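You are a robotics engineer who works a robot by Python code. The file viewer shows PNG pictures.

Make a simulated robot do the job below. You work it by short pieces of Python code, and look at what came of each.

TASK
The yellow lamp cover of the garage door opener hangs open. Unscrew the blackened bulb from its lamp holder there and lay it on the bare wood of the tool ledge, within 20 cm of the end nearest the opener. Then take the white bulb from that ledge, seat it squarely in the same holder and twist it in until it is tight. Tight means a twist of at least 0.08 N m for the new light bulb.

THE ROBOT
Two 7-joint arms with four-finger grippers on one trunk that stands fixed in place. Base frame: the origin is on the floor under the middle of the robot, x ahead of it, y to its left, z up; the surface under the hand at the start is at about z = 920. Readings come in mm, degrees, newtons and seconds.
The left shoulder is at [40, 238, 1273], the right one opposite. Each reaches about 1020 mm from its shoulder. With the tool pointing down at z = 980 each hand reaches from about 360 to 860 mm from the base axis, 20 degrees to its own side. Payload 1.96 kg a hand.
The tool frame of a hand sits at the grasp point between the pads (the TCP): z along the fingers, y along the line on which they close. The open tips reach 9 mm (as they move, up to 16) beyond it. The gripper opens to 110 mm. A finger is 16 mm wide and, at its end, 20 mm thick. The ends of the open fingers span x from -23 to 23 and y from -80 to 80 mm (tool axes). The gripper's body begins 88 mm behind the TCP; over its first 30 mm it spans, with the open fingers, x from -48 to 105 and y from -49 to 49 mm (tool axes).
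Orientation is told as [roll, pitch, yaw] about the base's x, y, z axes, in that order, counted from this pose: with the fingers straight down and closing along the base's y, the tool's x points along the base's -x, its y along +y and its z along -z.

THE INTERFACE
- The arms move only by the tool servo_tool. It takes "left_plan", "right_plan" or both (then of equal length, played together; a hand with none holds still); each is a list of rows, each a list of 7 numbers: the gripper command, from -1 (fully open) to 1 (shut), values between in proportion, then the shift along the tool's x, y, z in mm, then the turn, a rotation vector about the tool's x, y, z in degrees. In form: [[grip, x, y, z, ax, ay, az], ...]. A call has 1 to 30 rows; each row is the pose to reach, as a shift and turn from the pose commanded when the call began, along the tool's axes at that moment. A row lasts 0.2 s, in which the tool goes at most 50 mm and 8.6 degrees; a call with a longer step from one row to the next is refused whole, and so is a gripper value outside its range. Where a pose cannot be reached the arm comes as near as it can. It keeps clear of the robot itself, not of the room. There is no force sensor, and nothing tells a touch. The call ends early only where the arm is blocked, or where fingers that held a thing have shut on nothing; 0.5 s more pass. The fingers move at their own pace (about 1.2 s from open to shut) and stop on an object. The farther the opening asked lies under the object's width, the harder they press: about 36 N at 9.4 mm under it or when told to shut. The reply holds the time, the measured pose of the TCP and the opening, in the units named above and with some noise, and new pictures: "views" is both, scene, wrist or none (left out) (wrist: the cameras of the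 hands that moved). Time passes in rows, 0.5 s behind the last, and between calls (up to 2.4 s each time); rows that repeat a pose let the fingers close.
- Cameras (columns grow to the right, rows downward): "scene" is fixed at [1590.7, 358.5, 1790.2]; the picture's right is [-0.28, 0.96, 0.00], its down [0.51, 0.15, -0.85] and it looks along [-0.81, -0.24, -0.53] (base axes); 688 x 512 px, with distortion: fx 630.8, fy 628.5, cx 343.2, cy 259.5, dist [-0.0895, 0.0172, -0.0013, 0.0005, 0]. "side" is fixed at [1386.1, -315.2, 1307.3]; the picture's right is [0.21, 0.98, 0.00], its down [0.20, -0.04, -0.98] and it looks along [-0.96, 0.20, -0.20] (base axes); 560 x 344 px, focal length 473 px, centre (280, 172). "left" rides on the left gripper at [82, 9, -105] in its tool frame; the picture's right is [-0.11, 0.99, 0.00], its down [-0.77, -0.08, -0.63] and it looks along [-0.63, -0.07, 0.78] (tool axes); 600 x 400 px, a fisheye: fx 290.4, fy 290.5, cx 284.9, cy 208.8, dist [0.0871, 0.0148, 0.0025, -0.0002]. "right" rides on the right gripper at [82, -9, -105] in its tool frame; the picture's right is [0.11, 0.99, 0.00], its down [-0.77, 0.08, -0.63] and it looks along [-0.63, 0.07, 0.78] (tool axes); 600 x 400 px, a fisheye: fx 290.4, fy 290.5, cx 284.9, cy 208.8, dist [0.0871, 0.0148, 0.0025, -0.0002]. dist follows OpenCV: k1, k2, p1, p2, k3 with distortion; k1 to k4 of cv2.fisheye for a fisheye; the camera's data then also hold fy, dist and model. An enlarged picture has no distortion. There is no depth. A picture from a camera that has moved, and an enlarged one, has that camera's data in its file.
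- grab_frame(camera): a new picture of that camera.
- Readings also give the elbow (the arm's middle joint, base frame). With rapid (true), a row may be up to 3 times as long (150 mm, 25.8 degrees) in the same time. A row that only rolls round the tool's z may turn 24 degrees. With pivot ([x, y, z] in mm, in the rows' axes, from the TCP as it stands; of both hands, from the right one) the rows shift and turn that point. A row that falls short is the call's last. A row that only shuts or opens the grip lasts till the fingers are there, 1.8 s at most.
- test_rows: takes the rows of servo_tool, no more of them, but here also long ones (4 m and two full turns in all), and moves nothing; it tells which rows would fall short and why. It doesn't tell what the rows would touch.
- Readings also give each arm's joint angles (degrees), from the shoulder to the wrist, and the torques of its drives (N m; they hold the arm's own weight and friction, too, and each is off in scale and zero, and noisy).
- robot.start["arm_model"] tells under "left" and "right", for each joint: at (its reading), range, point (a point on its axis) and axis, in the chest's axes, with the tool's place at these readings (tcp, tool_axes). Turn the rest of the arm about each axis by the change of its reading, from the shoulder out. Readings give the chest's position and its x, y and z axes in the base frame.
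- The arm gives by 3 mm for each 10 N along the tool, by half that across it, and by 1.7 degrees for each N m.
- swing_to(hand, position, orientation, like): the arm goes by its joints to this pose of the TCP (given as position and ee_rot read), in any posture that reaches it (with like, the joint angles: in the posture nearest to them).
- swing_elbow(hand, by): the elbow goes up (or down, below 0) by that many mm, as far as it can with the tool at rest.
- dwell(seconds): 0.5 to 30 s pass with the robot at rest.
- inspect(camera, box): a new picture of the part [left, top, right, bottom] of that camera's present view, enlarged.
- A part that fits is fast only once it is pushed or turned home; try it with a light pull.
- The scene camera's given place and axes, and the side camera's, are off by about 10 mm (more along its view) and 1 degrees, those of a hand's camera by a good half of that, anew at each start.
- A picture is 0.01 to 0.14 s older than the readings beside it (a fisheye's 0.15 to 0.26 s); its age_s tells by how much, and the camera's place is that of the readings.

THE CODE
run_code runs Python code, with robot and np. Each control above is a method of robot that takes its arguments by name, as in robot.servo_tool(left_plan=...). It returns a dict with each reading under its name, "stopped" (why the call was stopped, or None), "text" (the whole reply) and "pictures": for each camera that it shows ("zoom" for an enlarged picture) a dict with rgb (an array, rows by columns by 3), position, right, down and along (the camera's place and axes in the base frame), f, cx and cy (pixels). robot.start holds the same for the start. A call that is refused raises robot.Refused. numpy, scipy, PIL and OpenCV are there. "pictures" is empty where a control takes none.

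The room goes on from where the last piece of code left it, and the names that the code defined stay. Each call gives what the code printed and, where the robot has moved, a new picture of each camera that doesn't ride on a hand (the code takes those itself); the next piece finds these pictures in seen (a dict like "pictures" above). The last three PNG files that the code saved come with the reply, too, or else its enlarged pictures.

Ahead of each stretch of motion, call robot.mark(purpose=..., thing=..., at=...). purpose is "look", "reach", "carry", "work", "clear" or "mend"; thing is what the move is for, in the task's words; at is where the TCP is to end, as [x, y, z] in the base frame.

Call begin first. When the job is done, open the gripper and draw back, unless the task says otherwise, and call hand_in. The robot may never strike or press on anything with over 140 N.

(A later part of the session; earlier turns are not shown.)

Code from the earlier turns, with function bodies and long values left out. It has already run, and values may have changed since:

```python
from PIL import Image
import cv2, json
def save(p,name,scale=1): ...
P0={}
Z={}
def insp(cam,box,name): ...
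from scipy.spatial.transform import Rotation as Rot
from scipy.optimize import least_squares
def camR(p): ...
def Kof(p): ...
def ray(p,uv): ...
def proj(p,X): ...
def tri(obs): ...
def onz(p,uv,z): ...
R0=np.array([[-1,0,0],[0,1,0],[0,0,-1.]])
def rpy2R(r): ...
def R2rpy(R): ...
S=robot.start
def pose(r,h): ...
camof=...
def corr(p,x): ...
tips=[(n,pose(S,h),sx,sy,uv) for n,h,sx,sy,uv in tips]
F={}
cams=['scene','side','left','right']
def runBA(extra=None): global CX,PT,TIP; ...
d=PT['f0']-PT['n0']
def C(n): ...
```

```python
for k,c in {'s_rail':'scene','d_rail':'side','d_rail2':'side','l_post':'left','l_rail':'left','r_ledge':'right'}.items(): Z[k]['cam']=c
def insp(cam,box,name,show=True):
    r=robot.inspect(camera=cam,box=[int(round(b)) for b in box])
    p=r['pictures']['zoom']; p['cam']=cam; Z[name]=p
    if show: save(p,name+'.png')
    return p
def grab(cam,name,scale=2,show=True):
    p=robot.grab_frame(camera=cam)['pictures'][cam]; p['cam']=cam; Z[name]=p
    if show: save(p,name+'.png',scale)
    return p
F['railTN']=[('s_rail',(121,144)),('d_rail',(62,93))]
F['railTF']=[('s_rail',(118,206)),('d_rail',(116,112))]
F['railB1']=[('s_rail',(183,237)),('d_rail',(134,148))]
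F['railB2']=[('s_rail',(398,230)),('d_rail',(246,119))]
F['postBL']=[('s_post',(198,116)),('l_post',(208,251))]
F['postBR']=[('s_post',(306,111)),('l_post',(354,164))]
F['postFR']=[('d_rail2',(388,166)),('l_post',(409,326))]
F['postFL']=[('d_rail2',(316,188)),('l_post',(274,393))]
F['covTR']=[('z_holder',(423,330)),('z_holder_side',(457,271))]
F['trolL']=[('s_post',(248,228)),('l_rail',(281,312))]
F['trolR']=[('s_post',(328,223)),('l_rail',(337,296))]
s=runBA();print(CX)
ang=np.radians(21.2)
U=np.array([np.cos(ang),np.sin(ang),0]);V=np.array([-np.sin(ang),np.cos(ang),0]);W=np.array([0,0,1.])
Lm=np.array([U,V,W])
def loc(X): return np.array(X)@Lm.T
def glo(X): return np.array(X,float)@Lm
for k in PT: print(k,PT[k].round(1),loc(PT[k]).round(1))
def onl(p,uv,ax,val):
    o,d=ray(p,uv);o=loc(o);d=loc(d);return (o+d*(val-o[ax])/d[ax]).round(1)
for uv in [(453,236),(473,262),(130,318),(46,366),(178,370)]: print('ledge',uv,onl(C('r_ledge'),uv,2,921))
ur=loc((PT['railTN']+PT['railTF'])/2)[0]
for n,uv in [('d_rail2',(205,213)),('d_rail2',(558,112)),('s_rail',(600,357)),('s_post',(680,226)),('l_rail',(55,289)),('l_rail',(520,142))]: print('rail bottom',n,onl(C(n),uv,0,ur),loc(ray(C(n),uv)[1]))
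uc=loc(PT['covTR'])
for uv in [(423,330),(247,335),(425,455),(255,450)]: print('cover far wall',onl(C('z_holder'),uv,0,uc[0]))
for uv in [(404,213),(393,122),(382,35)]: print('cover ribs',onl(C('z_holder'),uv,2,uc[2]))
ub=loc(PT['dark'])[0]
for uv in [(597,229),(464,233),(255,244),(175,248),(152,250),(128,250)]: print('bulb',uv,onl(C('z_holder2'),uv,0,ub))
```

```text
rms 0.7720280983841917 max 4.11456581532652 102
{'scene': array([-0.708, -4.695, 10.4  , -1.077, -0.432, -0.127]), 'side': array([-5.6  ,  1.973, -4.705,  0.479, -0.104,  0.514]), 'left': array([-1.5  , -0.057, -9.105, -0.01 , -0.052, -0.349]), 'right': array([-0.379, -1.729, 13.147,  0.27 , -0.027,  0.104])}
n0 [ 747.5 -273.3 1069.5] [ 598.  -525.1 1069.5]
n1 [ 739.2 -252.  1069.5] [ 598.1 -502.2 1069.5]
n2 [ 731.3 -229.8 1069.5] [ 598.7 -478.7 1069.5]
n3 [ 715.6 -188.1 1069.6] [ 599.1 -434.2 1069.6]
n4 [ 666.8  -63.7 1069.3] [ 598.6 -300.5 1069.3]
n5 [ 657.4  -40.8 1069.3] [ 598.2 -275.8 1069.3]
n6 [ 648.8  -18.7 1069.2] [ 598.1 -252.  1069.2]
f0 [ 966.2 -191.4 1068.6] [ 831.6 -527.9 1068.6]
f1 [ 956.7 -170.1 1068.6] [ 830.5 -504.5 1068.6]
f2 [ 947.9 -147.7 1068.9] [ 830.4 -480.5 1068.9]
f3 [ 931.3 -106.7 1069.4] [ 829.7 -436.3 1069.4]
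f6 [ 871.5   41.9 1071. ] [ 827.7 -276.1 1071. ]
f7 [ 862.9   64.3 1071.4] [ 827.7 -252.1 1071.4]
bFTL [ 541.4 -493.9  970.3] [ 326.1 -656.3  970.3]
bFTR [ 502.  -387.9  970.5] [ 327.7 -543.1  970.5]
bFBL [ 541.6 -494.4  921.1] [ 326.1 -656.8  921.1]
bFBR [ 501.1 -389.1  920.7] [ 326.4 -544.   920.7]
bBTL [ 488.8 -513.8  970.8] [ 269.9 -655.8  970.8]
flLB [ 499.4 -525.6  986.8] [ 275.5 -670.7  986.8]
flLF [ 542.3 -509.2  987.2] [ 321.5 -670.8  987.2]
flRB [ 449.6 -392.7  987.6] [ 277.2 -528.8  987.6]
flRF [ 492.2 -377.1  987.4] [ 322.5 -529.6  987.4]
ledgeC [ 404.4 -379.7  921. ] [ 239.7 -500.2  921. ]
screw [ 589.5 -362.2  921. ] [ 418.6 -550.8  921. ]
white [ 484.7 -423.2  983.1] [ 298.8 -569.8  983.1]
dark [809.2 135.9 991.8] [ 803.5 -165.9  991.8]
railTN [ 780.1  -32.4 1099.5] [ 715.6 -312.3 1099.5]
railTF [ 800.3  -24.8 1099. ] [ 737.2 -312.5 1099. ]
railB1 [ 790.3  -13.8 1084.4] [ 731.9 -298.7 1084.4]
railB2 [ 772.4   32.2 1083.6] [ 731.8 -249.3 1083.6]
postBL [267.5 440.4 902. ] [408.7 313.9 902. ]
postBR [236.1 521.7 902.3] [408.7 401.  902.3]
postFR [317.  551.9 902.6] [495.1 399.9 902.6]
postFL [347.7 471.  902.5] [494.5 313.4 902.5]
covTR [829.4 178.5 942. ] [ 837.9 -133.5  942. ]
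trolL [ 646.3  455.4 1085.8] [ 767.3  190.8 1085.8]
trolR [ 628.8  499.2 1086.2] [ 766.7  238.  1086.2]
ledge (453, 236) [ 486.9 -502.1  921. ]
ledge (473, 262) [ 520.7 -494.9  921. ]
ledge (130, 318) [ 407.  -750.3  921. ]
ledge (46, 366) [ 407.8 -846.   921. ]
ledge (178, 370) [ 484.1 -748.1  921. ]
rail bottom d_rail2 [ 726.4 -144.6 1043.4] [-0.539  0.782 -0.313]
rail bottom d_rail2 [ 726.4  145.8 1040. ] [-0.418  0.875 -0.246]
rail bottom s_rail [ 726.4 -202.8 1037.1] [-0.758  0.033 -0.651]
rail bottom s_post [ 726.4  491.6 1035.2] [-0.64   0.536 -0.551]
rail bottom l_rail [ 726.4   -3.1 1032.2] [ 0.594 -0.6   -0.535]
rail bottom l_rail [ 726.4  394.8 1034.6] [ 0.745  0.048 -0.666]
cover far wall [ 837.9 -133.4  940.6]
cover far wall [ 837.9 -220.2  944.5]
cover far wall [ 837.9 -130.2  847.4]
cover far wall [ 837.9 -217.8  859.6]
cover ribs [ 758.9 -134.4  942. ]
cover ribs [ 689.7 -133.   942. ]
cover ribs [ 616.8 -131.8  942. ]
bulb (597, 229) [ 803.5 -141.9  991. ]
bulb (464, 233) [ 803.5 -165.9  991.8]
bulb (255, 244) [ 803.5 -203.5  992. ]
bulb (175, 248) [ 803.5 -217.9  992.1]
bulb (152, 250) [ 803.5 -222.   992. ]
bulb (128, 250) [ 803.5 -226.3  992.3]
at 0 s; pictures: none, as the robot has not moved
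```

```python
AM=S['arm_model'];CH=np.array(S['chest position'])
def fk(h,q):
    m=AM[h];pts=np.array(m['point'],float);ax=np.array(m['axis'],float);ax/=np.linalg.norm(ax,axis=1)[:,None]
    R=np.eye(3);t=np.zeros(3);P=[];A=[]
    for i in range(7):
        p=R@pts[i]+t;a=R@ax[i];P.append(p+CH);A.append(a)
        th=np.radians(q[i]-m['at'][i]);K=np.array([[0,-a[2],a[1]],[a[2],0,-a[0]],[-a[1],a[0],0]])
        Q=np.eye(3)+np.sin(th)*K+(1-np.cos(th))*K@K
        R=Q@R;t=Q@(t-p)+p
    return R@np.array(m['tcp'])+t+CH,R@np.array(m['tool_axes']).T,np.array(P),np.array(A)
def rv(R): return Rot.from_matrix(R).as_rotvec()
def ik(h,p,R,q0,elb=None,we=0.02,marg=1):
    rg=np.array(AM[h]['range']);lo=rg[:,0]+marg;hi=rg[:,1]-marg
    q0=np.clip(np.array(q0,float),lo+.01,hi-.01)
    def res(q):
        t,Rt,P,A=fk(h,q)
        r=[t-p,rv(Rt@R.T)*200,(q-q0)*(0.003 if elb is None else 0.0005)]
        if elb is not None: r.append((P[3]-elb)*we)
        return np.concatenate(r)
    s=least_squares(res,q0,bounds=(lo,hi),max_nfev=80)
    return s.x,float(np.linalg.norm(s.fun[:6]))
def toolR(z,x):
    z=np.array(z,float);z/=np.linalg.norm(z);x=np.array(x,float);x=x-z*(x@z);x/=np.linalg.norm(x)
    return np.array([x,np.cross(z,x),z]).T
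def Rz(a): return Rot.from_euler('z',a,degrees=True).as_matrix()
def Ry(a): return Rot.from_euler('y',a,degrees=True).as_matrix()
def Rx(a): return Rot.from_euler('x',a,degrees=True).as_matrix()
# roll phi about the tool z (clockwise as seen from the hand), 0 = camera up
RH=lambda phi: toolR(-V,W)@Rz(phi)
print('cam dir at +90',loc(RH(90)[:,0]))
pb=PT['dark']
rng=np.random.default_rng(0)
sols=[]
for i in range(30):
    rg=np.array(AM['left']['range']);q0=rng.uniform(rg[:,0],rg[:,1])
    q,e=ik('left',pb,RH(0),q0,elb=glo([400,140,700]))
    if e<1 and not any(np.abs(q-s_).max()<5 for s_ in sols):
        sols.append(q);t,R,P,A=fk('left',q);print(q.round(1),round(e,2),'elb',loc(P[3]).round(),'p5',loc(P[4]).round(),'wr',loc(P[5]).round(),'fore',loc(A[4]))
def rows_to(h,poses,cur,grips):
    p0,R0_=cur;out=[]
    for (p,R),g in zip(poses,grips):
        out.append([float(g)]+list(map(float,R0_.T@(p-p0)))+list(map(float,np.degrees(rv(R0_.T@R)))))
    return out
r=robot.test_rows(left_plan=rows_to('left',[(glo([600,-60,1000]),RH(0)),(glo([803,-100,992]),RH(0)),(pb,RH(0))],pose(S,'left'),[-1]*3))
print(r['text']);print(r.keys())
insp('scene',[390,0,640,170],'s_larm')
insp('side',[20,0,300,130],'d_rarm')
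```

```text
cam dir at +90 [-1. -0.  0.]
[  60.8  -10.5   69.5   46.4  163.   127.5 -145.5] 0.13 elb [ 469.   20. 1067.] p5 [ 578.   14. 1032.] wr [803.  62. 992.] fore [-0.963 -0.207  0.171]
[  47.5    6.4    7.2   46.5 -120.    93.7 -113.7] 0.28 elb [465. 132. 999.] p5 [575. 109. 974.] wr [803.  62. 992.] fore [-0.977  0.2   -0.075]
[  64.7   28.4  -81.2   46.2 -163.   -61.8   84.1] 0.29 elb [ 533.  243. 1104.] p5 [ 632.  203. 1063.] wr [804.  62. 991.] fore [-0.735  0.605  0.305]
[ 47.5   6.4   7.2  46.5 116.2 -93.7 122.5] 0.28 elb [465. 132. 999.] p5 [575. 109. 974.] wr [803.  62. 992.] fore [-0.977  0.2   -0.074]
left hand would fall short: row 1, 2, 3 (row 1: joint 3, 6 at its end (1 is at the shoulder); short by 31.0 mm and 9.0 degrees; another posture of the arm reaches the last pose)
dict_keys(['stopped', 'text', 'left hand would fall short', 'pictures'])
at 0 s; pictures: scene, side, s_larm.png, d_rarm.png
```

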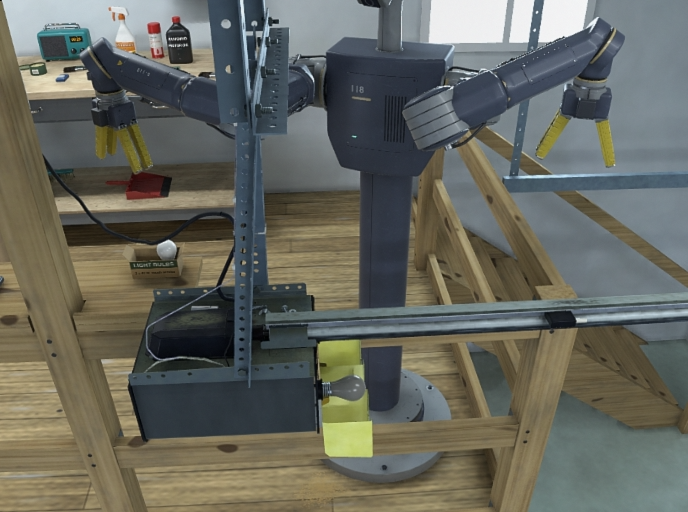

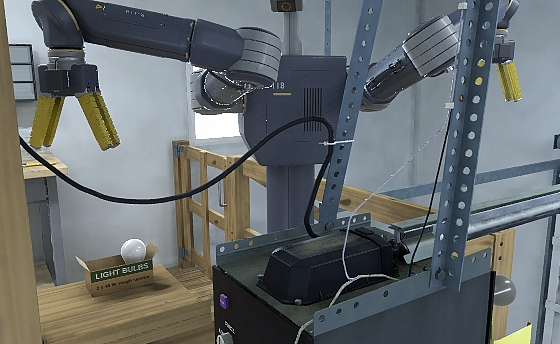

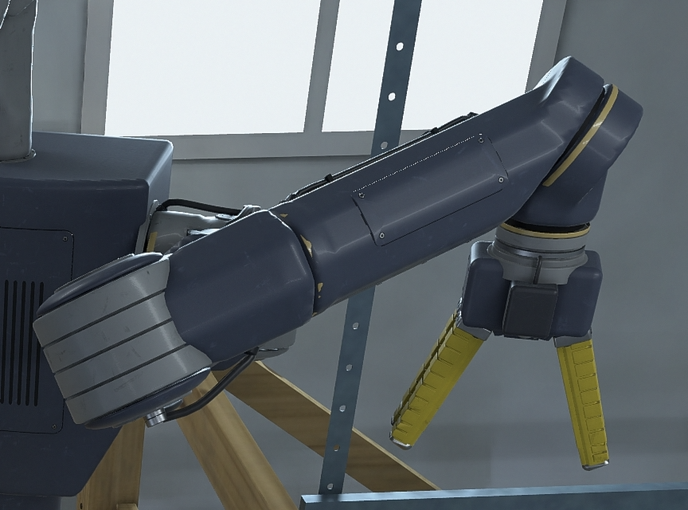

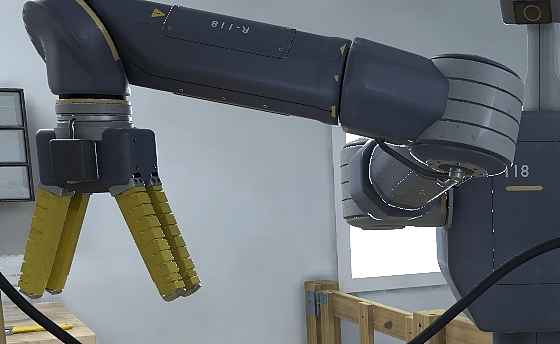

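```python
for k,c in {'s_larm':'scene','d_rarm':'side'}.items(): Z[k]['cam']=c
def circle(c,a,r,n=36):
    a=np.array(a,float);a/=np.linalg.norm(a);b=np.cross(a,[.3,.5,.81]);b/=np.linalg.norm(b);d=np.cross(a,b)
    t=np.linspace(0,2*np.pi,n+1);return c+r*(np.outer(np.cos(t),b)+np.outer(np.sin(t),d))
def overlay(name,curves,out,scale=2,pic=None):
    p=pic if pic is not None else C(name);im=cv2.resize(np.asarray(p['rgb']).astype(np.uint8),None,fx=scale,fy=scale,interpolation=cv2.INTER_CUBIC)
    for cu,col in curves:
        uv=(proj(p,cu)+.5)*scale-.5
        if len(uv)==1: cv2.circle(im,tuple(int(v) for v in uv[0].round()),3,col,-1)
        else: cv2.polylines(im,[np.clip(uv*8,-1e6,1e6).round().astype(np.int32)],False,col,1,cv2.LINE_AA,3)
    Image.fromarray(im).save(out)
def armcurves(h,q):
    t,R,P,A=fk(h,q);sg=1 if h=='left' else -1
    f=(P[4]-P[5]);f/=np.linalg.norm(f);a6=A[5]*sg
    cs=[(np.vstack([P,t]),(255,0,0))]
    for s_,r in [(60,38),(120,38),(200,38),(260,44)]: cs.append((circle(P[5]+f*s_,f,r),(0,255,0)))
    cs.append((np.array([P[5],P[5]+a6*60]),(255,255,0)))
    cs.append((circle(P[5],a6,45),(255,255,0)))
    cs.append((circle(P[6],R[:,2],35),(0,255,255)))
    cs.append((circle(t-R[:,2]*160,R[:,2],35),(0,255,255)))
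    for s_ in(-50,50): cs.append((circle(P[3]+A[3]*s_,A[3],55),(255,0,255)))
    print(h,'angles',np.degrees(np.arccos(f@a6)),np.degrees(np.arccos(R[:,2]@a6)))
    return cs
overlay('s_larm',armcurves('left',S['left_joint angles']),'o1.png')
overlay('d_rarm',armcurves('right',S['right_joint angles']),'o2.png')
insp('scene',[60,20,220,140],'s_rarm',False)
overlay('s_rarm',armcurves('right',S['right_joint angles']),'o3.png')
```

```text
left angles 59.98232652899895 120.0085841745489
right angles 59.98839053856193 120.01137732796509
right angles 59.98839053856193 120.01137732796509
at 0 s; pictures: o1.png, o2.png, o3.png
```

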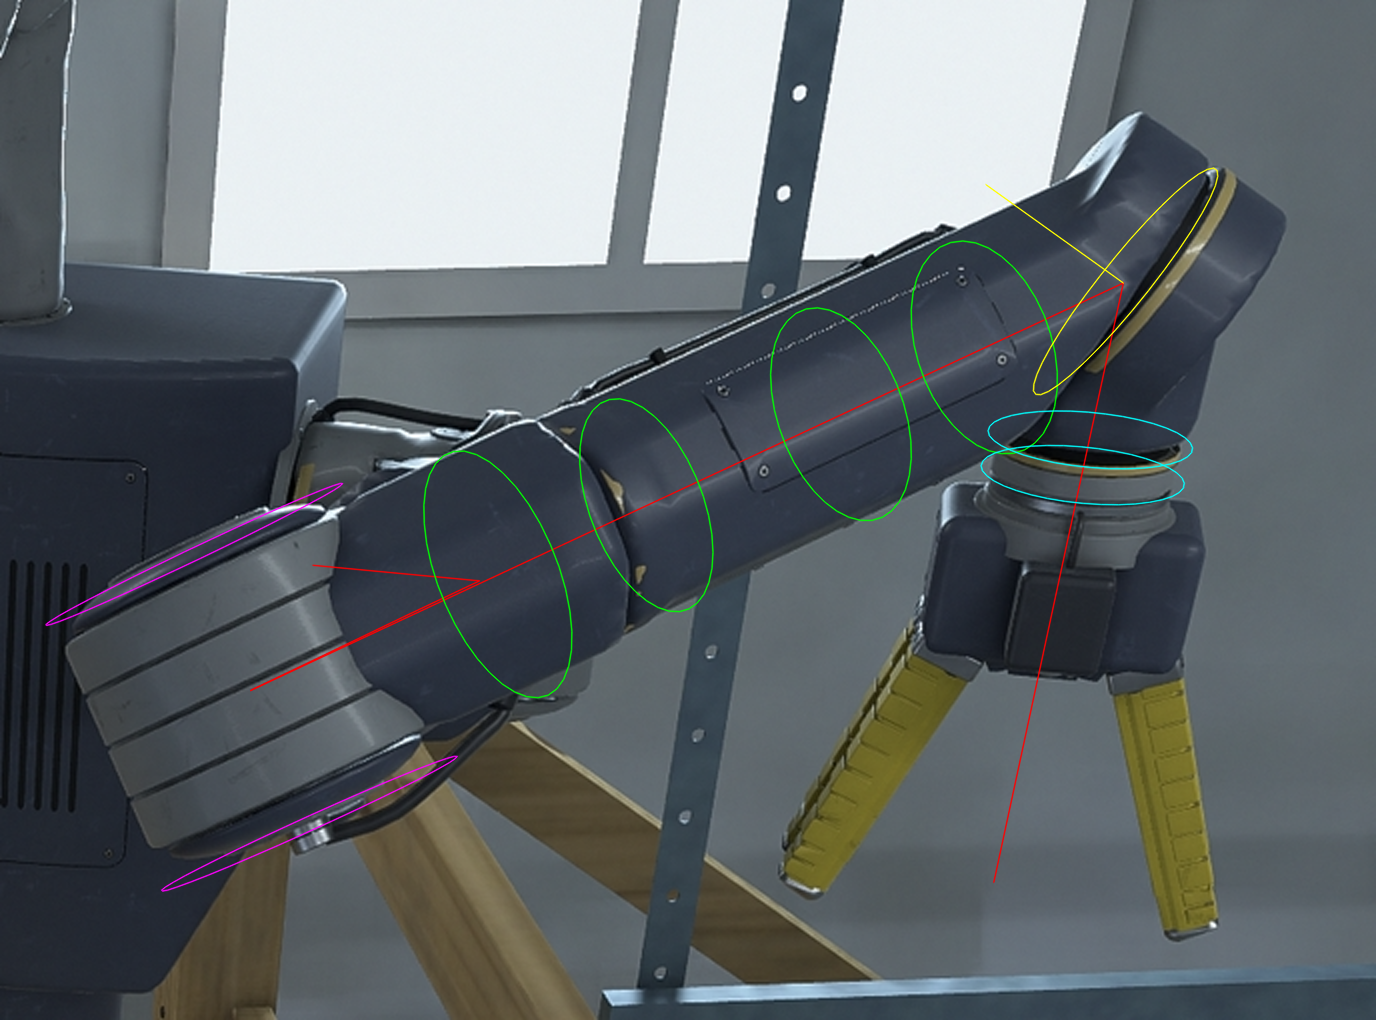

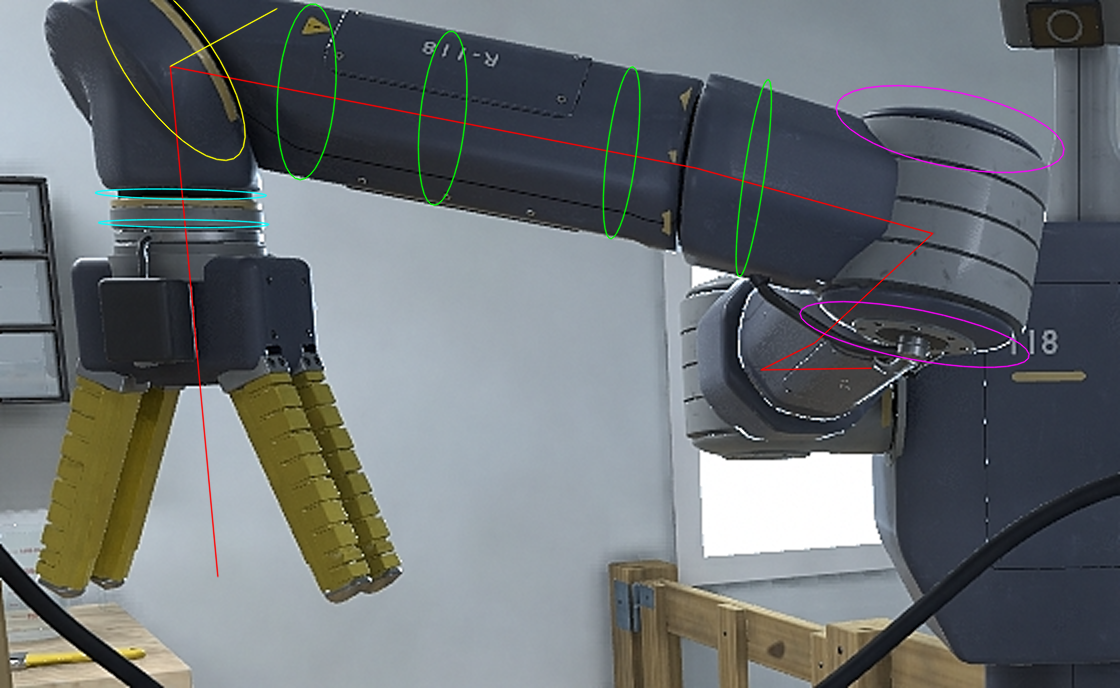

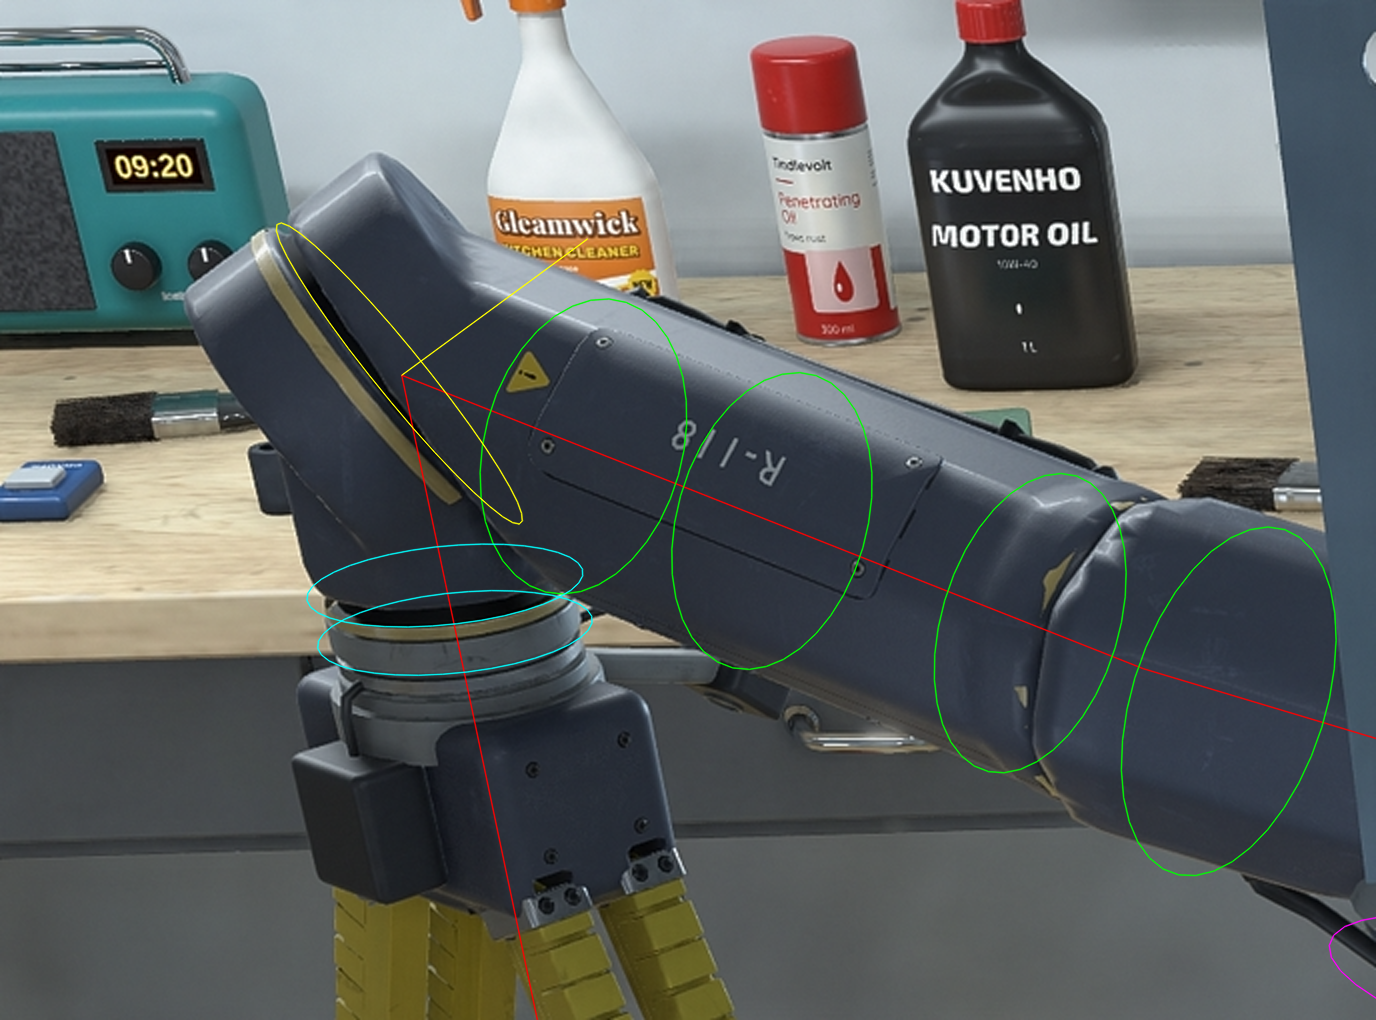

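```python
for z in (900,1000,1100,1200): print('track',z,onl(C('P0scene'),(505,183),2,z),onl(C('P0left'),(550,290),2,z))
# cord: match curves by closest rays
cs=[(46,158),(57,178),(75,194),(92,215),(108,231),(130,239),(153,243),(172,235),(190,222),(210,214),(228,217)]
cd=np.array([(21,140),(40,160),(62,176),(85,190),(110,198),(135,201),(165,199),(195,191),(220,177),(245,157),(265,138),(285,126),(310,118),(326,124),(331,140)],float)
tt=np.linspace(0,len(cd)-1,300);cdi=np.c_[np.interp(tt,range(len(cd)),cd[:,0]),np.interp(tt,range(len(cd)),cd[:,1])]
cS,cD=C('P0scene'),C('P0side');CORD=[]
for uv in cs:
    best=min((tri([(cS,uv),(cD,w)]) for w in cdi),key=lambda a:a[1][0]+(0 if 350<loc(a[0])[0]<720 else 50))
    CORD.append(best[0]);print('cord',loc(best[0]).round(),best[1])
for uv in [(335,226),(345,140),(375,0)]: print('near hanger',onl(cD,uv,0,598))
for uv in [(442,277),(455,140),(475,0)]: print('far hanger',onl(cD,uv,0,830))
for uv in [(262,280),(261,232),(257,140)]: print('near hanger scene',onl(cS,uv,1,-330))
for uv in [(335,226),(345,140),(375,0)]: print('near hanger v',onl(cD,uv,1,-330))
pw=PT['white']
for az in (-20,0,20):
  for tilt in (20,25,30,35,40,45,50):
    hdir=-V*np.cos(np.radians(az))+U*np.sin(np.radians(az))
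    z=hdir*np.sin(np.radians(tilt))-W*np.cos(np.radians(tilt))
    q,e=ik('left',pw,toolR(z,W),[70,-10,-70,50,-60,60,-60],marg=2)
    t,R,P,A=fk('left',q)
    print(az,tilt,q.round(),round(e,1),loc(P[3]).round(),loc(P[5]).round())
```

```text
track 900 [-153.2  406.1  900. ] [1475.2  894.5  900. ]
track 1000 [  44.2  333.3 1000. ] [1234.9  782.1 1000. ]
track 1100 [ 241.7  260.5 1100. ] [ 994.6  669.6 1100. ]
track 1200 [ 439.1  187.7 1200. ] [ 754.3  557.2 1200. ]
cord [ 367. -757. 1240.] [25.0, 25.0]
cord [ 388. -747. 1224.] [2.6, 2.6]
cord [ 387. -720. 1186.] [0.2, 0.2]
cord [ 421. -682. 1152.] [0.2, 0.2]
cord [ 460. -643. 1133.] [0.3, 0.3]
cord [ 486. -593. 1128.] [0.1, 0.1]
cord [ 646. -504. 1212.] [0.1, 0.1]
cord [ 510. -501. 1147.] [0.0, 0.0]
cord [ 575. -448. 1212.] [0.0, 0.0]
cord [ 491. -423. 1181.] [0.1, 0.1]
cord [ 621. -371. 1244.] [0.1, 0.1]
near hanger [ 598.  -318.1 1066.4]
near hanger [ 598.  -299.7 1208.4]
near hanger [ 598.  -242.1 1428.7]
far hanger [ 830.  -340.3 1065.8]
far hanger [ 830.  -331.8 1234.5]
far hanger [ 830.  -311.9 1391.8]
near hanger scene [ 514.8 -330.  1031.9]
near hanger scene [ 429.5 -330.  1098.3]
near hanger scene [ 327.1 -330.  1267.2]
near hanger v [ 612.3 -330.  1072.3]
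near hanger v [ 633.1 -330.  1214.3]
near hanger v [ 689.2 -330.  1409.5]
-20 20 [  79.  -21.  -90.   67. -122.   74.  -21.] 36.0 [ 422. -112. 1195.] [ 338. -446. 1186.]
-20 25 [  78.  -21.  -90.   67. -121.   70.  -20.] 23.8 [ 421. -111. 1191.] [ 339. -446. 1181.]
-20 30 [  78.  -21.  -90.   66. -120.   67.  -20.] 11.8 [ 421. -111. 1186.] [ 341. -447. 1176.]
-20 35 [  77.  -21.  -90.   66. -119.   63.  -20.] 0.1 [ 420. -111. 1182.] [ 344. -447. 1170.]
-20 40 [  80.  -19.  -96.   69. -111.   51.  -14.] 0.0 [ 435. -100. 1198.] [ 349. -432. 1158.]
-20 45 [  75.  -17.  -92.   71. -117.   50.  -14.] 0.0 [ 440.  -85. 1164.] [ 354. -418. 1144.]
-20 50 [  70.  -15.  -87.   73. -122.   49.  -15.] 0.0 [ 439.  -70. 1129.] [ 358. -406. 1130.]
0 20 [  78.  -21.  -90.   71. -132.   76.    3.] 37.8 [ 421. -111. 1190.] [ 317. -440. 1186.]
0 25 [  77.  -21.  -90.   72. -134.   74.    5.] 26.2 [ 420. -111. 1185.] [ 312. -438. 1181.]
0 30 [  76.  -21.  -90.   72. -137.   71.    8.] 14.8 [ 419. -110. 1178.] [ 307. -437. 1175.]
0 35 [  75.  -21.  -90.   73. -140.   69.   10.] 3.6 [ 417. -110. 1171.] [ 301. -435. 1168.]
0 40 [  72.  -20.  -88.   76. -146.   68.   12.] 0.0 [ 419. -100. 1148.] [ 299. -423. 1158.]
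0 45 [  67.  -18.  -85.   79. -153.   67.   12.] 0.0 [ 417.  -86. 1115.] [ 299. -409. 1144.]
0 50 [  63.  -16.  -83.   81. -159.   64.   13.] 0.0 [ 414.  -73. 1087.] [ 299. -395. 1130.]
20 20 [  78.  -21.  -90.   74. -141.   80.   25.] 46.5 [ 420. -111. 1186.] [ 299. -434. 1185.]
20 25 [  76.  -21.  -90.   75. -146.   79.   27.] 37.4 [ 419. -110. 1177.] [ 289. -430. 1178.]
20 30 [  75.  -21.  -90.   77. -151.   79.   30.] 28.8 [ 416. -109. 1168.] [ 279. -426. 1171.]
20 35 [  73.  -21.  -90.   78. -157.   79.   32.] 20.5 [ 413. -108. 1157.] [ 269. -422. 1163.]
20 40 [  72.  -21.  -91.   79. -162.   78.   35.] 12.8 [ 411. -107. 1149.] [ 259. -417. 1153.]
20 45 [  76.  -21.  -97.   81. -162.   72.   45.] 7.8 [ 418. -110. 1173.] [ 253. -411. 1144.]
20 50 [  81.  -21. -103.   82. -162.   65.   57.] 9.7 [ 424. -112. 1203.] [ 252. -402. 1134.]
at 0 s; pictures: none, as the robot has not moved
```

```python
BOX={'railtop':([712,-315,1070],[741,2000,1101]),'trolley':([730,186,1066],[769,262,1092]),'opener':([595,-542,870],[836,-224,1075]),
'cover':([610,-224,830],[841,-130,945]),'gate':([455,-500,800],[497,313,899]),'post':([408,313,0],[496,401,903]),'siderail':([-600,350,0],[408,400,900]),
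'ledge':([240,-1400,880],[502,-499,921]),'lip':([485,-750,900],[503,-499,946]),'bigpost':([407,-846,0],[498,-749,2500]),
'hangN':([565,-350,1050],[640,-255,1700]),'hangF':([800,-360,1040],[865,-290,1700]),'box':([269,-657,921],[328,-542,971]),'flapR':([275,-543,965],[324,-528,988]),'flapL':([275,-672,965],[324,-656,988])}
CORDL=np.array([[388,-747,1224],[387,-720,1186],[421,-682,1152],[460,-643,1133],[486,-593,1128],[510,-501,1147],[560,-448,1205],[600,-371,1244],[590,-335,1200],[600,-345,1100]],float)
CORDP=np.vstack([np.linspace(a,b,8) for a,b in zip(CORDL[:-1],CORDL[1:])])
def grid(xs,ys,zs): return np.array(np.meshgrid(xs,ys,zs)).reshape(3,-1).T
def handpts(h,op):
    sg=1 if h=='left' else -1;o={}
    o['body']=(np.vstack([grid([-30,0,30],[-49,-25,0,25,49],[-88,-110,-140]),grid([-48],[-20,20],[-88,-130])]),0)
    o['cam']=(grid([50,78,105],np.array([-14,9,32])*sg,[-88,-112,-135]),0)
    f=[]
    for s_ in np.linspace(0,1,7):
        z=-88+s_*(88+(16 if op<75 else 11));yo=49+s_*(op/2+23-49);yi=24+s_*(op/2-24)
        f.append(grid([-23,0,23],[-yo,-yi,yi,yo],[z]))
    o['fing']=(np.vstack(f),0);return o
def armpts(h,q,op):
    t,R,P,A=fk(h,q);o={k:(v@R.T+t,r) for k,(v,r) in handpts(h,op).items()}
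    f=(P[4]-P[5]);f/=np.linalg.norm(f)
    o['fore']=(P[5]+np.outer(np.linspace(10,235,24),f),39)
    o['fore0']=(np.linspace(P[4],P[3],6),46)
    o['elbow']=(np.vstack([circle(P[3]+A[3]*s_,A[3],50,12) for s_ in(-50,0,50)]+[P[3]+A[3]*65,P[3]-A[3]*65]),2)
    o['upper']=(np.linspace(P[2],P[3],10),52)
    o['wrist']=(np.vstack([circle(P[5]+A[5]*s_,A[5],46,16) for s_ in(-29,0,29)]),2)
    o['neck']=(np.linspace(P[5],t-R[:,2]*150,5),35)
    return o
def clear(h,q,op,skip=(),all_=False):
    out=[]
    for k,(pts,r) in armpts(h,q,op).items():
        L=loc(pts)
        out.append((np.hypot(L[:,0]-726.5,L[:,2]-1058)[L[:,1]>-315].min(initial=999)-17-r,k,'tube'))
        for b,(lo,hi) in BOX.items():
            if b in skip: continue
            d=np.maximum(np.array(lo)-L,L-np.array(hi));dd=np.linalg.norm(np.maximum(d,0),axis=1)+np.minimum(d.max(1),0)
            out.append((dd.min()-r,k,b))
        out.append((np.linalg.norm(L[:,None]-CORDP[None],axis=2).min()-r-8,k,'cord'))
    out.sort();out=[(round(float(a)),b,c) for a,b,c in out]
    return out[:3] if all_ else out[0]
def swivel(h,q):
    t,R,P,A=fk(h,q);n=P[5]-P[1];n/=np.linalg.norm(n);e=P[3]-P[1];e-=n*(e@n)
    d=-W+n*n[2];d/=np.linalg.norm(d);o=np.cross(n,d)*(1 if h=='left' else -1)
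    return np.degrees(np.arctan2(e@o,e@d))
def iksw(h,p,R,q0,sw):
    sh=fk(h,q0)[2][1];w=p-R[:,2]*227.8;n=w-sh;D=np.linalg.norm(n);n/=D
    d=-W+n*n[2];d/=np.linalg.norm(d);o=np.cross(n,d)*(1 if h=='left' else -1)
    x=(443.7**2-345**2+D*D)/(2*D);hh=np.sqrt(max(443.7**2-x*x,1))
    return ik(h,p,R,q0,elb=sh+n*x+hh*(np.cos(np.radians(sw))*d+np.sin(np.radians(sw))*o),we=.05)
print('start swivel',swivel('left',S['left_joint angles']),swivel('right',S['right_joint angles']))
qn=[47.5,6.4,7.2,46.5,-120,93.7,-20]
for u,v,z,phi in [(560,-40,1100,-90),(580,-50,1040,-90),(620,-60,1000,-90),(660,-70,975,-90),(690,-70,970,-90),(726,-70,970,-90),(765,-70,972,-90),(803,-75,985,-45),(803,-166,992,0)]:
    line=[]
    for sw in (0,15,30,45,60,75,90):
        q,e=iksw('left',glo([u,v,z]),RH(phi),qn,sw);c=clear('left',q,66)
        line.append('%d:%d %s/%s'%(sw,c[0],c[1][:4],c[2][:4]))
    print(u,z,' | '.join(line))
```

```text
start swivel -77.90522805167316 -85.76067945598722
560 1100 0:12 fore/gate | 15:6 elbo/side | 30:-46 uppe/side | 45:-10 elbo/side | 60:47 cam/rail | 75:47 cam/rail | 90:47 cam/rail
580 1040 0:-2 fore/gate | 15:-1 fore/gate | 30:-44 uppe/side | 45:-19 elbo/side | 60:25 cam/tube | 75:25 cam/tube | 90:25 cam/tube
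620 1000 0:-28 fore/gate | 15:-26 fore/gate | 30:-28 uppe/side | 45:-26 elbo/side | 60:9 cam/tube | 75:9 cam/tube | 90:9 cam/tube
660 975 0:-42 fore/gate | 15:-42 fore/gate | 30:-35 fore/gate | 45:-12 fore/post | 60:11 elbo/post | 75:33 body/tube | 90:33 body/tube
690 970 0:-48 fore/gate | 15:-43 fore/gate | 30:-28 fore/gate | 45:-5 elbo/post | 60:18 fing/tube | 75:18 fing/tube | 90:18 fing/tube
726 970 0:-33 fore/gate | 15:-28 fore/gate | 30:-14 fore/gate | 45:-7 elbo/post | 60:15 fing/tube | 75:15 fing/tube | 90:15 fing/tube
765 972 0:-9 fore/gate | 15:-4 fore/gate | 30:3 elbo/gate | 45:17 fing/tube | 60:17 fing/tube | 75:17 fore/tube | 90:4 fore/tube
803 985 0:24 fore/tube | 15:24 fore/tube | 30:20 fore/tube | 45:15 fore/tube | 60:6 fore/tube | 75:-6 fore/tube | 90:-20 fore/tube
803 992 0:16 fore/tube | 15:15 fore/tube | 30:12 fore/tube | 45:6 fore/tube | 60:-3 fore/tube | 75:-15 fore/tube | 90:-28 fore/tube
at 0 s; pictures: none, as the robot has not moved
```

```python
def simswing(h,q0,q1,op=110,n=16,skip=(),verbose=True):
    q0=np.array(q0,float);a=fk(h,q0)[0];b=fk(h,q1)[0];out=[]
    for s_ in np.linspace(0,1,n+1):
        q=q0+(q1-q0)*s_;t,R,P,A=fk(h,q);d=(b-a)/np.linalg.norm(b-a)
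        k=np.clip((t-a)@d,0,np.linalg.norm(b-a));dev=np.linalg.norm(t-a-k*d)
        c=clear(h,q,op,skip);out.append((c[0],dev,t[2]-min(a[2],b[2])))
        if verbose: print(round(s_,2),loc(t).round(),'dev',round(dev),'elb',loc(P[3]).round(),c)
    out=np.array(out);return out[:,0].min(),out[:,1].max().round(),out[:,2].min().round()
qS=np.array(S['left_joint angles'])
for st in [(560,-40,1100),(560,-20,1060),(570,-40,1040),(540,0,1150),(560,40,1100)]:
    q1,e=iksw('left',glo(st),RH(-90),qn,75)
    print(st,q1.round(),e,simswing('left',qS,q1,verbose=False))
q1,e=iksw('left',glo((560,-20,1060)),RH(-90),qn,75)
simswing('left',qS,q1)
```

```text
(560, -40, 1100) [ 34.  59. -45. 118. -45.  26.   8.] 0.00021607543686136523 (np.float64(47.0), np.float64(353.0), np.float64(0.0))
(560, -20, 1060) [ 26.  59. -41. 115. -43.  31.  -2.] 0.0002133410521259071 (np.float64(45.0), np.float64(331.0), np.float64(0.0))
(570, -40, 1040) [ 29.  56. -46. 112. -40.  30.  -6.] 0.0002073018385899971 (np.float64(30.0), np.float64(346.0), np.float64(0.0))
(540, 0, 1150) [ 29.  65. -35. 124. -48.  28.  16.] 0.00023538568371426496 (np.float64(76.0), np.float64(328.0), np.float64(0.0))
(560, 40, 1100) [ 17.  64. -26. 117. -44.  39.  -0.] 0.00022532500869402807 (np.float64(47.0), np.float64(290.0), np.float64(0.0))
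0.0 [ 435.  332. 1254.] dev 0 elb [ 511.   14. 1371.] (211, 'elbow', 'hangN')
0.06 [ 393.  364. 1268.] dev 54 elb [ 529.   40. 1338.] (227, 'elbow', 'hangN')
0.12 [ 353.  385. 1293.] dev 105 elb [ 543.   67. 1305.] (194, 'elbow', 'railtop')
0.19 [ 317.  394. 1328.] dev 152 elb [ 553.   95. 1272.] (163, 'elbow', 'railtop')
0.25 [ 289.  389. 1369.] dev 194 elb [ 558.  125. 1239.] (138, 'elbow', 'railtop')
0.31 [ 271.  370. 1412.] dev 231 elb [ 559.  155. 1207.] (122, 'elbow', 'railtop')
0.38 [ 266.  337. 1454.] dev 262 elb [ 556.  186. 1176.] (117, 'elbow', 'railtop')
0.44 [ 274.  293. 1488.] dev 287 elb [ 549.  219. 1148.] (117, 'upper', 'railtop')
0.5 [ 295.  239. 1511.] dev 306 elb [ 539.  251. 1122.] (118, 'elbow', 'railtop')
0.56 [ 328.  181. 1518.] dev 322 elb [ 525.  284. 1100.] (130, 'elbow', 'railtop')
0.62 [ 368.  122. 1505.] dev 331 elb [ 509.  317. 1081.] (115, 'elbow', 'post')
0.69 [ 414.   67. 1472.] dev 324 elb [ 490.  350. 1066.] (94, 'elbow', 'post')
0.75 [ 459.   19. 1418.] dev 296 elb [ 469.  382. 1056.] (81, 'elbow', 'post')
0.81 [ 500.  -15. 1346.] dev 248 elb [ 447.  414. 1050.] (76, 'elbow', 'post')
0.88 [ 532.  -35. 1259.] dev 181 elb [ 425.  445. 1049.] (88, 'elbow', 'post')
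0.94 [ 553.  -37. 1161.] dev 97 elb [ 402.  474. 1052.] (48, 'cam', 'railtop')
1.0 [ 560.  -20. 1060.] dev 0 elb [ 379.  502. 1060.] (45, 'cam', 'tube')
at 0 s; pictures: none, as the robot has not moved
```

```python
def RT(pitch,yaw,phi):
    # tool along -V, pitched down, yawed toward +U, rolled phi
    hd=-V*np.cos(np.radians(yaw))+U*np.sin(np.radians(yaw))
    z=hd*np.cos(np.radians(pitch))-W*np.sin(np.radians(pitch))
    x=hd*np.sin(np.radians(pitch))+W*np.cos(np.radians(pitch))
    return toolR(z,x)@Rz(phi)
for st in [(560,60,1060),(570,0,1020),(560,150,1080),(540,220,1120)]:
  for pitch in (0,20,35,50,65):
    for sw in (65,):
        q1,e=iksw('left',glo(st),RT(pitch,0,-90),[30,55,-40,110,-80,60,-10],sw)
        print(st,pitch,sw,q1.round(),round(e,2),[float(a) for a in simswing('left',qS,q1,verbose=False,n=10)])
```

```text
(560, 60, 1060) 0 65 [  6.  55. -11. 114. -58.  51.   2.] 0.0 [21.0, 240.0, -0.0]
(560, 60, 1060) 20 65 [ 14.  59. -13. 119. -86.  59.  28.] 0.0 [47.0, 267.0, 0.0]
(560, 60, 1060) 35 65 [  25.   61.  -20.  122. -102.   72.   39.] 0.0 [47.0, 285.0, 0.0]
(560, 60, 1060) 50 65 [  40.   60.  -31.  124. -115.   89.   45.] 0.0 [50.0, 299.0, 0.0]
(560, 60, 1060) 65 65 [  53.   56.  -42.  123. -128.  108.   44.] 0.0 [57.0, 304.0, 0.0]
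(570, 0, 1020) 0 65 [ 15.  51. -25. 110. -57.  44.  -1.] 0.0 [21.0, 283.0, 0.0]
(570, 0, 1020) 20 65 [ 22.  55. -27. 116. -91.  53.  31.] 0.0 [35.0, 310.0, 0.0]
(570, 0, 1020) 35 65 [  32.   55.  -33.  119. -108.   67.   44.] 0.0 [35.0, 322.0, 0.0]
(570, 0, 1020) 50 65 [  44.   54.  -41.  120. -122.   85.   49.] 0.0 [37.0, 329.0, 0.0]
(570, 0, 1020) 65 65 [  54.   49.  -49.  119. -133.  105.   48.] 0.0 [37.0, 331.0, 0.0]
(560, 150, 1080) 0 65 [ -6.  57.   7. 111. -57.  65.  -4.] 0.0 [10.0, 189.0, 0.0]
(560, 150, 1080) 20 65 [ -1.  62.   7. 116. -79.  70.  15.] 0.0 [35.0, 207.0, 0.0]
(560, 150, 1080) 35 65 [  8.  66.   2. 120. -94.  80.  26.] 0.0 [50.0, 222.0, 0.0]
(560, 150, 1080) 50 65 [  24.   68.  -11.  122. -108.   94.   32.] 0.0 [60.0, 244.0, -0.0]
(560, 150, 1080) 65 65 [  42.   66.  -26.  124. -122.  111.   33.] 0.0 [71.0, 263.0, 0.0]
(540, 220, 1120) 0 65 [ 127.   99. -146.  112.  -17.   62.  -36.] 1.01 [68.0, 448.0, 0.0]
(540, 220, 1120) 20 65 [-16.  65.  28. 116. -74.  79.  10.] 0.0 [28.0, 187.0, 0.0]
(540, 220, 1120) 35 65 [-10.  69.  25. 119. -88.  87.  19.] 0.0 [53.0, 193.0, 0.0]
(540, 220, 1120) 50 65 [   5.   73.   14.  122. -101.   99.   24.] 0.0 [90.0, 202.0, 0.0]
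(540, 220, 1120) 65 65 [  29.   74.   -8.  124. -116.  115.   26.] 0.0 [114.0, 222.0, 0.0]
at 0 s; pictures: none, as the robot has not moved
```

```python
from scipy.spatial.transform import Slerp
from scipy.interpolate import PchipInterpolator
def jac(h,q):
    t,R,P,A=fk(h,q);return np.vstack([np.cross(A,t-P).T/1000,A.T]),t,R
def follow(h,q,p,R,wts=np.ones(7),qrest=None,kn=0.0):
    rg=np.array(AM[h]['range']);q=np.array(q,float)
    for it in range(25):
        J,t,Rt=jac(h,q);e=np.r_[(p-t)/1000,rv(R@Rt.T)]
        if np.linalg.norm(e)<1e-5 and it>0: break
        e*=min(1,.05/max(np.linalg.norm(e),1e-9));Wi=np.diag(1/wts)
        Jp=Wi@J.T@np.linalg.inv(J@Wi@J.T+1e-5*np.eye(6));dq=np.degrees(Jp@e)
        if qrest is not None and it<3: dq+=(np.eye(7)-Jp@J)@(qrest-q)*kn
        q=np.clip(q+dq,rg[:,0],rg[:,1])
    t,Rt,_,_=fk(h,q);return q,np.linalg.norm(t-p)+np.degrees(np.linalg.norm(rv(R@Rt.T)))
def path(way,vmm=35,vdeg=7.5,ease=True,n=None):
    # smooth path through the waypoints (first = present pose); returns poses of the rows
    ps=np.array([w[0] for w in way]);Rs=[w[1] for w in way]
    d=[max(np.linalg.norm(ps[i+1]-ps[i])/vmm,np.degrees(np.linalg.norm(rv(Rs[i].T@Rs[i+1])))/vdeg,1e-3) for i in range(len(way)-1)]
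    T=np.r_[0,np.cumsum(d)];fp=PchipInterpolator(T,ps);fr=Slerp(T,Rot.from_matrix(np.array(Rs)))
    if n is None: n=int(np.ceil(T[-1]))+(2 if ease else 0)
    w=np.ones(n)
    if ease and n>=4: w[0]=w[-1]=.35;w[1]=w[-2]=.75
    tt=np.minimum(np.cumsum(w)/w.sum()*T[-1],T[-1])
    return [(fp(t),fr(t).as_matrix()) for t in tt]
def simpath(h,q,poses,op=66,skip=(),every=2,verbose=True,**kw):
    worst=(999,);ops=np.broadcast_to(op,len(poses))
    for i,(p,R) in enumerate(poses):
        q,e=follow(h,q,p,R,**kw);c=clear(h,q,ops[i],skip)
        if c[0]<worst[0]: worst=c+(i,)
        if verbose and (i%every==0 or i==len(poses)-1): print(i,loc(p).round(),q.round(),'err %.1f sw %.0f'%(e,swivel(h,q)),loc(fk(h,q)[2][3]).round(),c)
    return q,worst
for st,pitch,sw in [((560,150,1200),20,40),((560,200,1150),35,55),((560,180,1150),20,55),((580,200,1180),10,50),((560,250,1150),45,55)]:
    q1,e=iksw('left',glo(st),RT(pitch,0,-90),[10,55,10,110,-80,70,10],sw)
    print(st,pitch,sw,q1.round(),round(e,2),[float(a) for a in simswing('left',qS,q1,verbose=False,n=10)])
    ps=path([(glo(st),RT(pitch,0,-90)),(glo([585,20,1030]),RT(5,0,-90)),(glo([640,-50,975]),RH(-90)),(glo([730,-70,970]),RH(-90)),(glo([803,-70,975]),RH(-90))])
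    simpath('left',q1,ps,every=3)
```

```text
(560, 150, 1200) 20 40 [ 18.  53.  17. 119. -94.  95.  30.] 0.0 [55.0, 204.0, 0.0]
0 [ 558.  143. 1189.] [ 17.  52.  17. 120. -95.  94.  29.] err 0.0 sw 40 [ 351.  498. 1026.] (96, 'elbow', 'siderail')
3 [ 561.   87. 1107.] [ 11.  41.  12. 119. -99.  87.  23.] err 0.0 sw 37 [318. 448. 954.] (13, 'elbow', 'siderail')
6 [ 583.   24. 1034.] [  11.   31.    5.  110. -100.   82.   12.] err 0.0 sw 32 [302. 382. 905.] (-47, 'upper', 'siderail')
9 [633. -47. 976.] [ 17.  22.  -2.  94. -99.  79.  -1.] err 0.0 sw 25 [325. 308. 890.] (-31, 'fore', 'gate')
12 [731. -70. 970.] [ 31.  21.  -6.  71. -97.  83. -12.] err 0.0 sw 24 [405. 264. 934.] (-19, 'fore0', 'gate')
15 [803. -70. 975.] [ 44.  20. -10.  49. -96.  89. -24.] err 0.0 sw 24 [467. 235. 992.] (27, 'elbow', 'gate')
(560, 200, 1150) 35 55 [  9.  65.  16. 118. -95.  97.  22.] 0.0 [74.0, 198.0, 0.0]
0 [ 558.  189. 1143.] [  9.  63.  15. 118. -96.  95.  23.] err 0.0 sw 54 [ 325.  557. 1087.] (93, 'cam', 'railtop')
3 [ 559.  105. 1090.] [  9.  48.   9. 119. -99.  86.  24.] err 0.0 sw 46 [319. 489. 990.] (48, 'cam', 'railtop')
6 [ 582.   26. 1034.] [ 11.  33.   3. 111. -97.  78.  13.] err 0.0 sw 36 [305. 398. 915.] (-37, 'upper', 'siderail')
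9 [633. -46. 977.] [ 17.  24.  -4.  94. -96.  77.  -0.] err 0.0 sw 28 [328. 319. 894.] (-29, 'fore', 'gate')
12 [731. -70. 970.] [ 31.  22.  -8.  71. -94.  82. -12.] err 0.0 sw 26 [407. 271. 937.] (-16, 'fore0', 'gate')
15 [803. -70. 975.] [ 44.  21. -12.  49. -93.  88. -24.] err 0.0 sw 26 [468. 239. 995.] (28, 'elbow', 'gate')
(560, 180, 1150) 20 55 [  2.  61.  18. 117. -82.  84.  20.] 0.0 [44.0, 196.0, 0.0]
0 [ 559.  170. 1143.] [  3.  59.  17. 117. -83.  82.  20.] err 0.0 sw 55 [ 302.  552. 1057.] (75, 'cam', 'railtop')
3 [ 561.   93. 1087.] [  7.  49.   6. 118. -88.  74.  20.] err 0.0 sw 50 [306. 497. 990.] (46, 'cam', 'railtop')
6 [ 585.   19. 1029.] [ 11.  38.  -3. 109. -89.  70.  12.] err 0.0 sw 43 [312. 422. 933.] (-12, 'upper', 'siderail')
9 [637. -49. 975.] [ 18.  28. -10.  93. -88.  70.  -1.] err 0.0 sw 35 [340. 342. 909.] (-40, 'upper', 'siderail')
12 [733. -70. 970.] [ 32.  25. -14.  71. -87.  77. -12.] err 0.0 sw 32 [415. 288. 947.] (-7, 'fore0', 'gate')
15 [803. -70. 975.] [ 44.  23. -17.  49. -86.  85. -24.] err 0.0 sw 32 [ 472.  251. 1000.] (28, 'fore', 'tube')
(580, 200, 1180) 10 50 [  4.  58.  21. 111. -76.  85.  14.] 0.0 [42.0, 187.0, 0.0]
0 [ 577.  190. 1172.] [  4.  57.  20. 112. -76.  84.  15.] err 0.0 sw 50 [ 303.  541. 1041.] (78, 'cam', 'railtop')
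3 [ 566.  116. 1110.] [  5.  49.  10. 116. -82.  75.  17.] err 0.0 sw 49 [300. 501. 990.] (42, 'cam', 'railtop')
6 [ 578.   41. 1048.] [  9.  41.  -1. 112. -88.  70.  14.] err 0.0 sw 45 [309. 444. 946.] (2, 'elbow', 'siderail')
9 [614. -31. 987.] [ 15.  31.  -9.  99. -89.  69.   4.] err 0.0 sw 38 [327. 369. 912.] (-40, 'upper', 'siderail')
12 [700. -65. 971.] [ 27.  26. -13.  79. -87.  74.  -8.] err 0.0 sw 33 [389. 308. 931.] (-20, 'fore0', 'gate')
15 [791. -71. 974.] [ 42.  24. -17.  53. -86.  83. -22.] err 0.0 sw 32 [462. 259. 990.] (21, 'elbow', 'gate')
16 [803. -70. 975.] [ 44.  24. -18.  49. -86.  85. -24.] err 0.0 sw 32 [ 472.  252. 1001.] (28, 'fore', 'tube')
(560, 250, 1150) 45 55 [   8.   68.   20.  115. -103.  110.   16.] 0.0 [81.0, 184.0, 0.0]
0 [ 558.  238. 1145.] [   8.   66.   20.  116. -103.  109.   17.] err 0.0 sw 54 [ 323.  569. 1110.] (106, 'cam', 'railtop')
3 [ 553.  150. 1106.] [  10.   51.   15.  121. -105.  100.   23.] err 0.0 sw 44 [ 325.  503. 1010.] (65, 'cam', 'railtop')
6 [ 568.   65. 1060.] [  11.   35.   10.  116. -106.   91.   19.] err 0.0 sw 34 [310. 413. 926.] (-23, 'upper', 'siderail')
9 [ 599.   -9. 1007.] [  13.   23.    5.  105. -104.   85.    7.] err 0.0 sw 25 [302. 330. 884.] (-32, 'upper', 'siderail')
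12 [668. -58. 972.] [  22.   19.   -0.   86. -102.   84.   -5.] err 0.0 sw 20 [348. 274. 895.] (-45, 'fore0', 'gate')
15 [767. -72. 971.] [  37.   19.   -4.   61. -100.   89.  -18.] err 0.0 sw 20 [432. 239. 955.] (0, 'fore0', 'gate')
17 [803. -70. 975.] [  43.   19.   -6.   49. -100.   92.  -24.] err 0.0 sw 20 [465. 227. 990.] (26, 'elbow', 'gate')
at 0 s; pictures: none, as the robot has not moved
```

```python
pS,RS=pose(S,'left')
stg=glo((555,-30,1055));Rstg=RT(10,0,-95)
q2,e=iksw('left',stg,Rstg,[30,55,-40,110,-60,40,10],88);print(q2.round(),e)
for f,sw in [(.5,0),(.5,10),(.4,10),(.45,20)]:
    pm=pS+(stg-pS)*f;Rm=Slerp([0,1],Rot.from_matrix([RS,Rstg]))(f).as_matrix()
    q1,e=iksw('left',pm,Rm,(qS+q2)/2,sw)
    print(f,sw,q1.round(),round(e,2),[float(a) for a in simswing('left',qS,q1,verbose=False,n=10)],[float(a) for a in simswing('left',q1,q2,verbose=False,n=10)])
ps=path([(stg,Rstg),(glo([595,-50,995]),RT(3,0,-95)),(glo([650,-65,974]),RH(-90)),(glo([730,-70,971]),RH(-90)),(glo([803,-70,975]),RH(-90))])
simpath('left',q2,ps,every=1)
```

```text
[ 49.  65. -68. 118. -41.  21.  12.] 0.00020524319761895367
0.5 0 [ 158.   94. -146.  143.  102.  -65.    4.] 43.87 [130.0, 628.0, 0.0] [39.0, 150.0, 0.0]
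0.5 10 [ 158.   94. -146.  143.  102.  -65.    4.] 43.87 [130.0, 628.0, 0.0] [39.0, 151.0, -0.0]
0.4 10 [104. -18.  83. 143.  16. 163. -68.] 40.48 [155.0, 10.0, 0.0] [50.0, 425.0, -0.0]
0.45 20 [106. -18.  91. 143.  20. 163. -76.] 43.65 [140.0, 14.0, 0.0] [50.0, 446.0, -0.0]
0 [ 559.  -33. 1044.] [ 46.  64. -65. 117. -40.  22.   8.] err 0.0 sw 87 [ 420.  504. 1126.] (45, 'cam', 'tube')
1 [ 570.  -39. 1022.] [ 40.  60. -60. 112. -38.  25.   1.] err 0.0 sw 84 [ 415.  492. 1096.] (32, 'cam', 'tube')
2 [ 589.  -48. 1000.] [ 36.  56. -55. 106. -36.  31.  -7.] err 0.0 sw 79 [ 412.  472. 1062.] (23, 'cam', 'tube')
3 [613. -56. 985.] [ 35.  52. -53.  99. -37.  36. -13.] err 0.0 sw 76 [ 414.  450. 1040.] (26, 'cam', 'tube')
4 [644. -64. 975.] [ 35.  48. -51.  92. -38.  42. -19.] err 0.0 sw 73 [ 422.  424. 1026.] (34, 'cam', 'tube')
5 [674. -68. 972.] [ 38.  45. -51.  85. -39.  46. -21.] err 0.0 sw 71 [ 436.  404. 1025.] (25, 'fing', 'tube')
6 [705. -70. 971.] [ 41.  43. -52.  78. -40.  52. -23.] err 0.0 sw 70 [ 450.  383. 1029.] (14, 'fing', 'tube')
7 [737. -70. 971.] [ 45.  40. -53.  70. -41.  57. -25.] err 0.0 sw 69 [ 465.  361. 1034.] (16, 'fing', 'tube')
8 [768. -71. 972.] [ 48.  37. -54.  61. -42.  63. -28.] err 0.0 sw 68 [ 481.  335. 1042.] (18, 'fing', 'tube')
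9 [792. -70. 974.] [ 51.  35. -54.  53. -44.  68. -31.] err 0.0 sw 67 [ 494.  313. 1051.] (13, 'fore', 'tube')
10 [803. -70. 975.] [ 53.  34. -55.  49. -44.  71. -32.] err 0.0 sw 67 [ 500.  301. 1056.] (9, 'fore', 'tube')
at 0 s; pictures: none, as the robot has not moved
```

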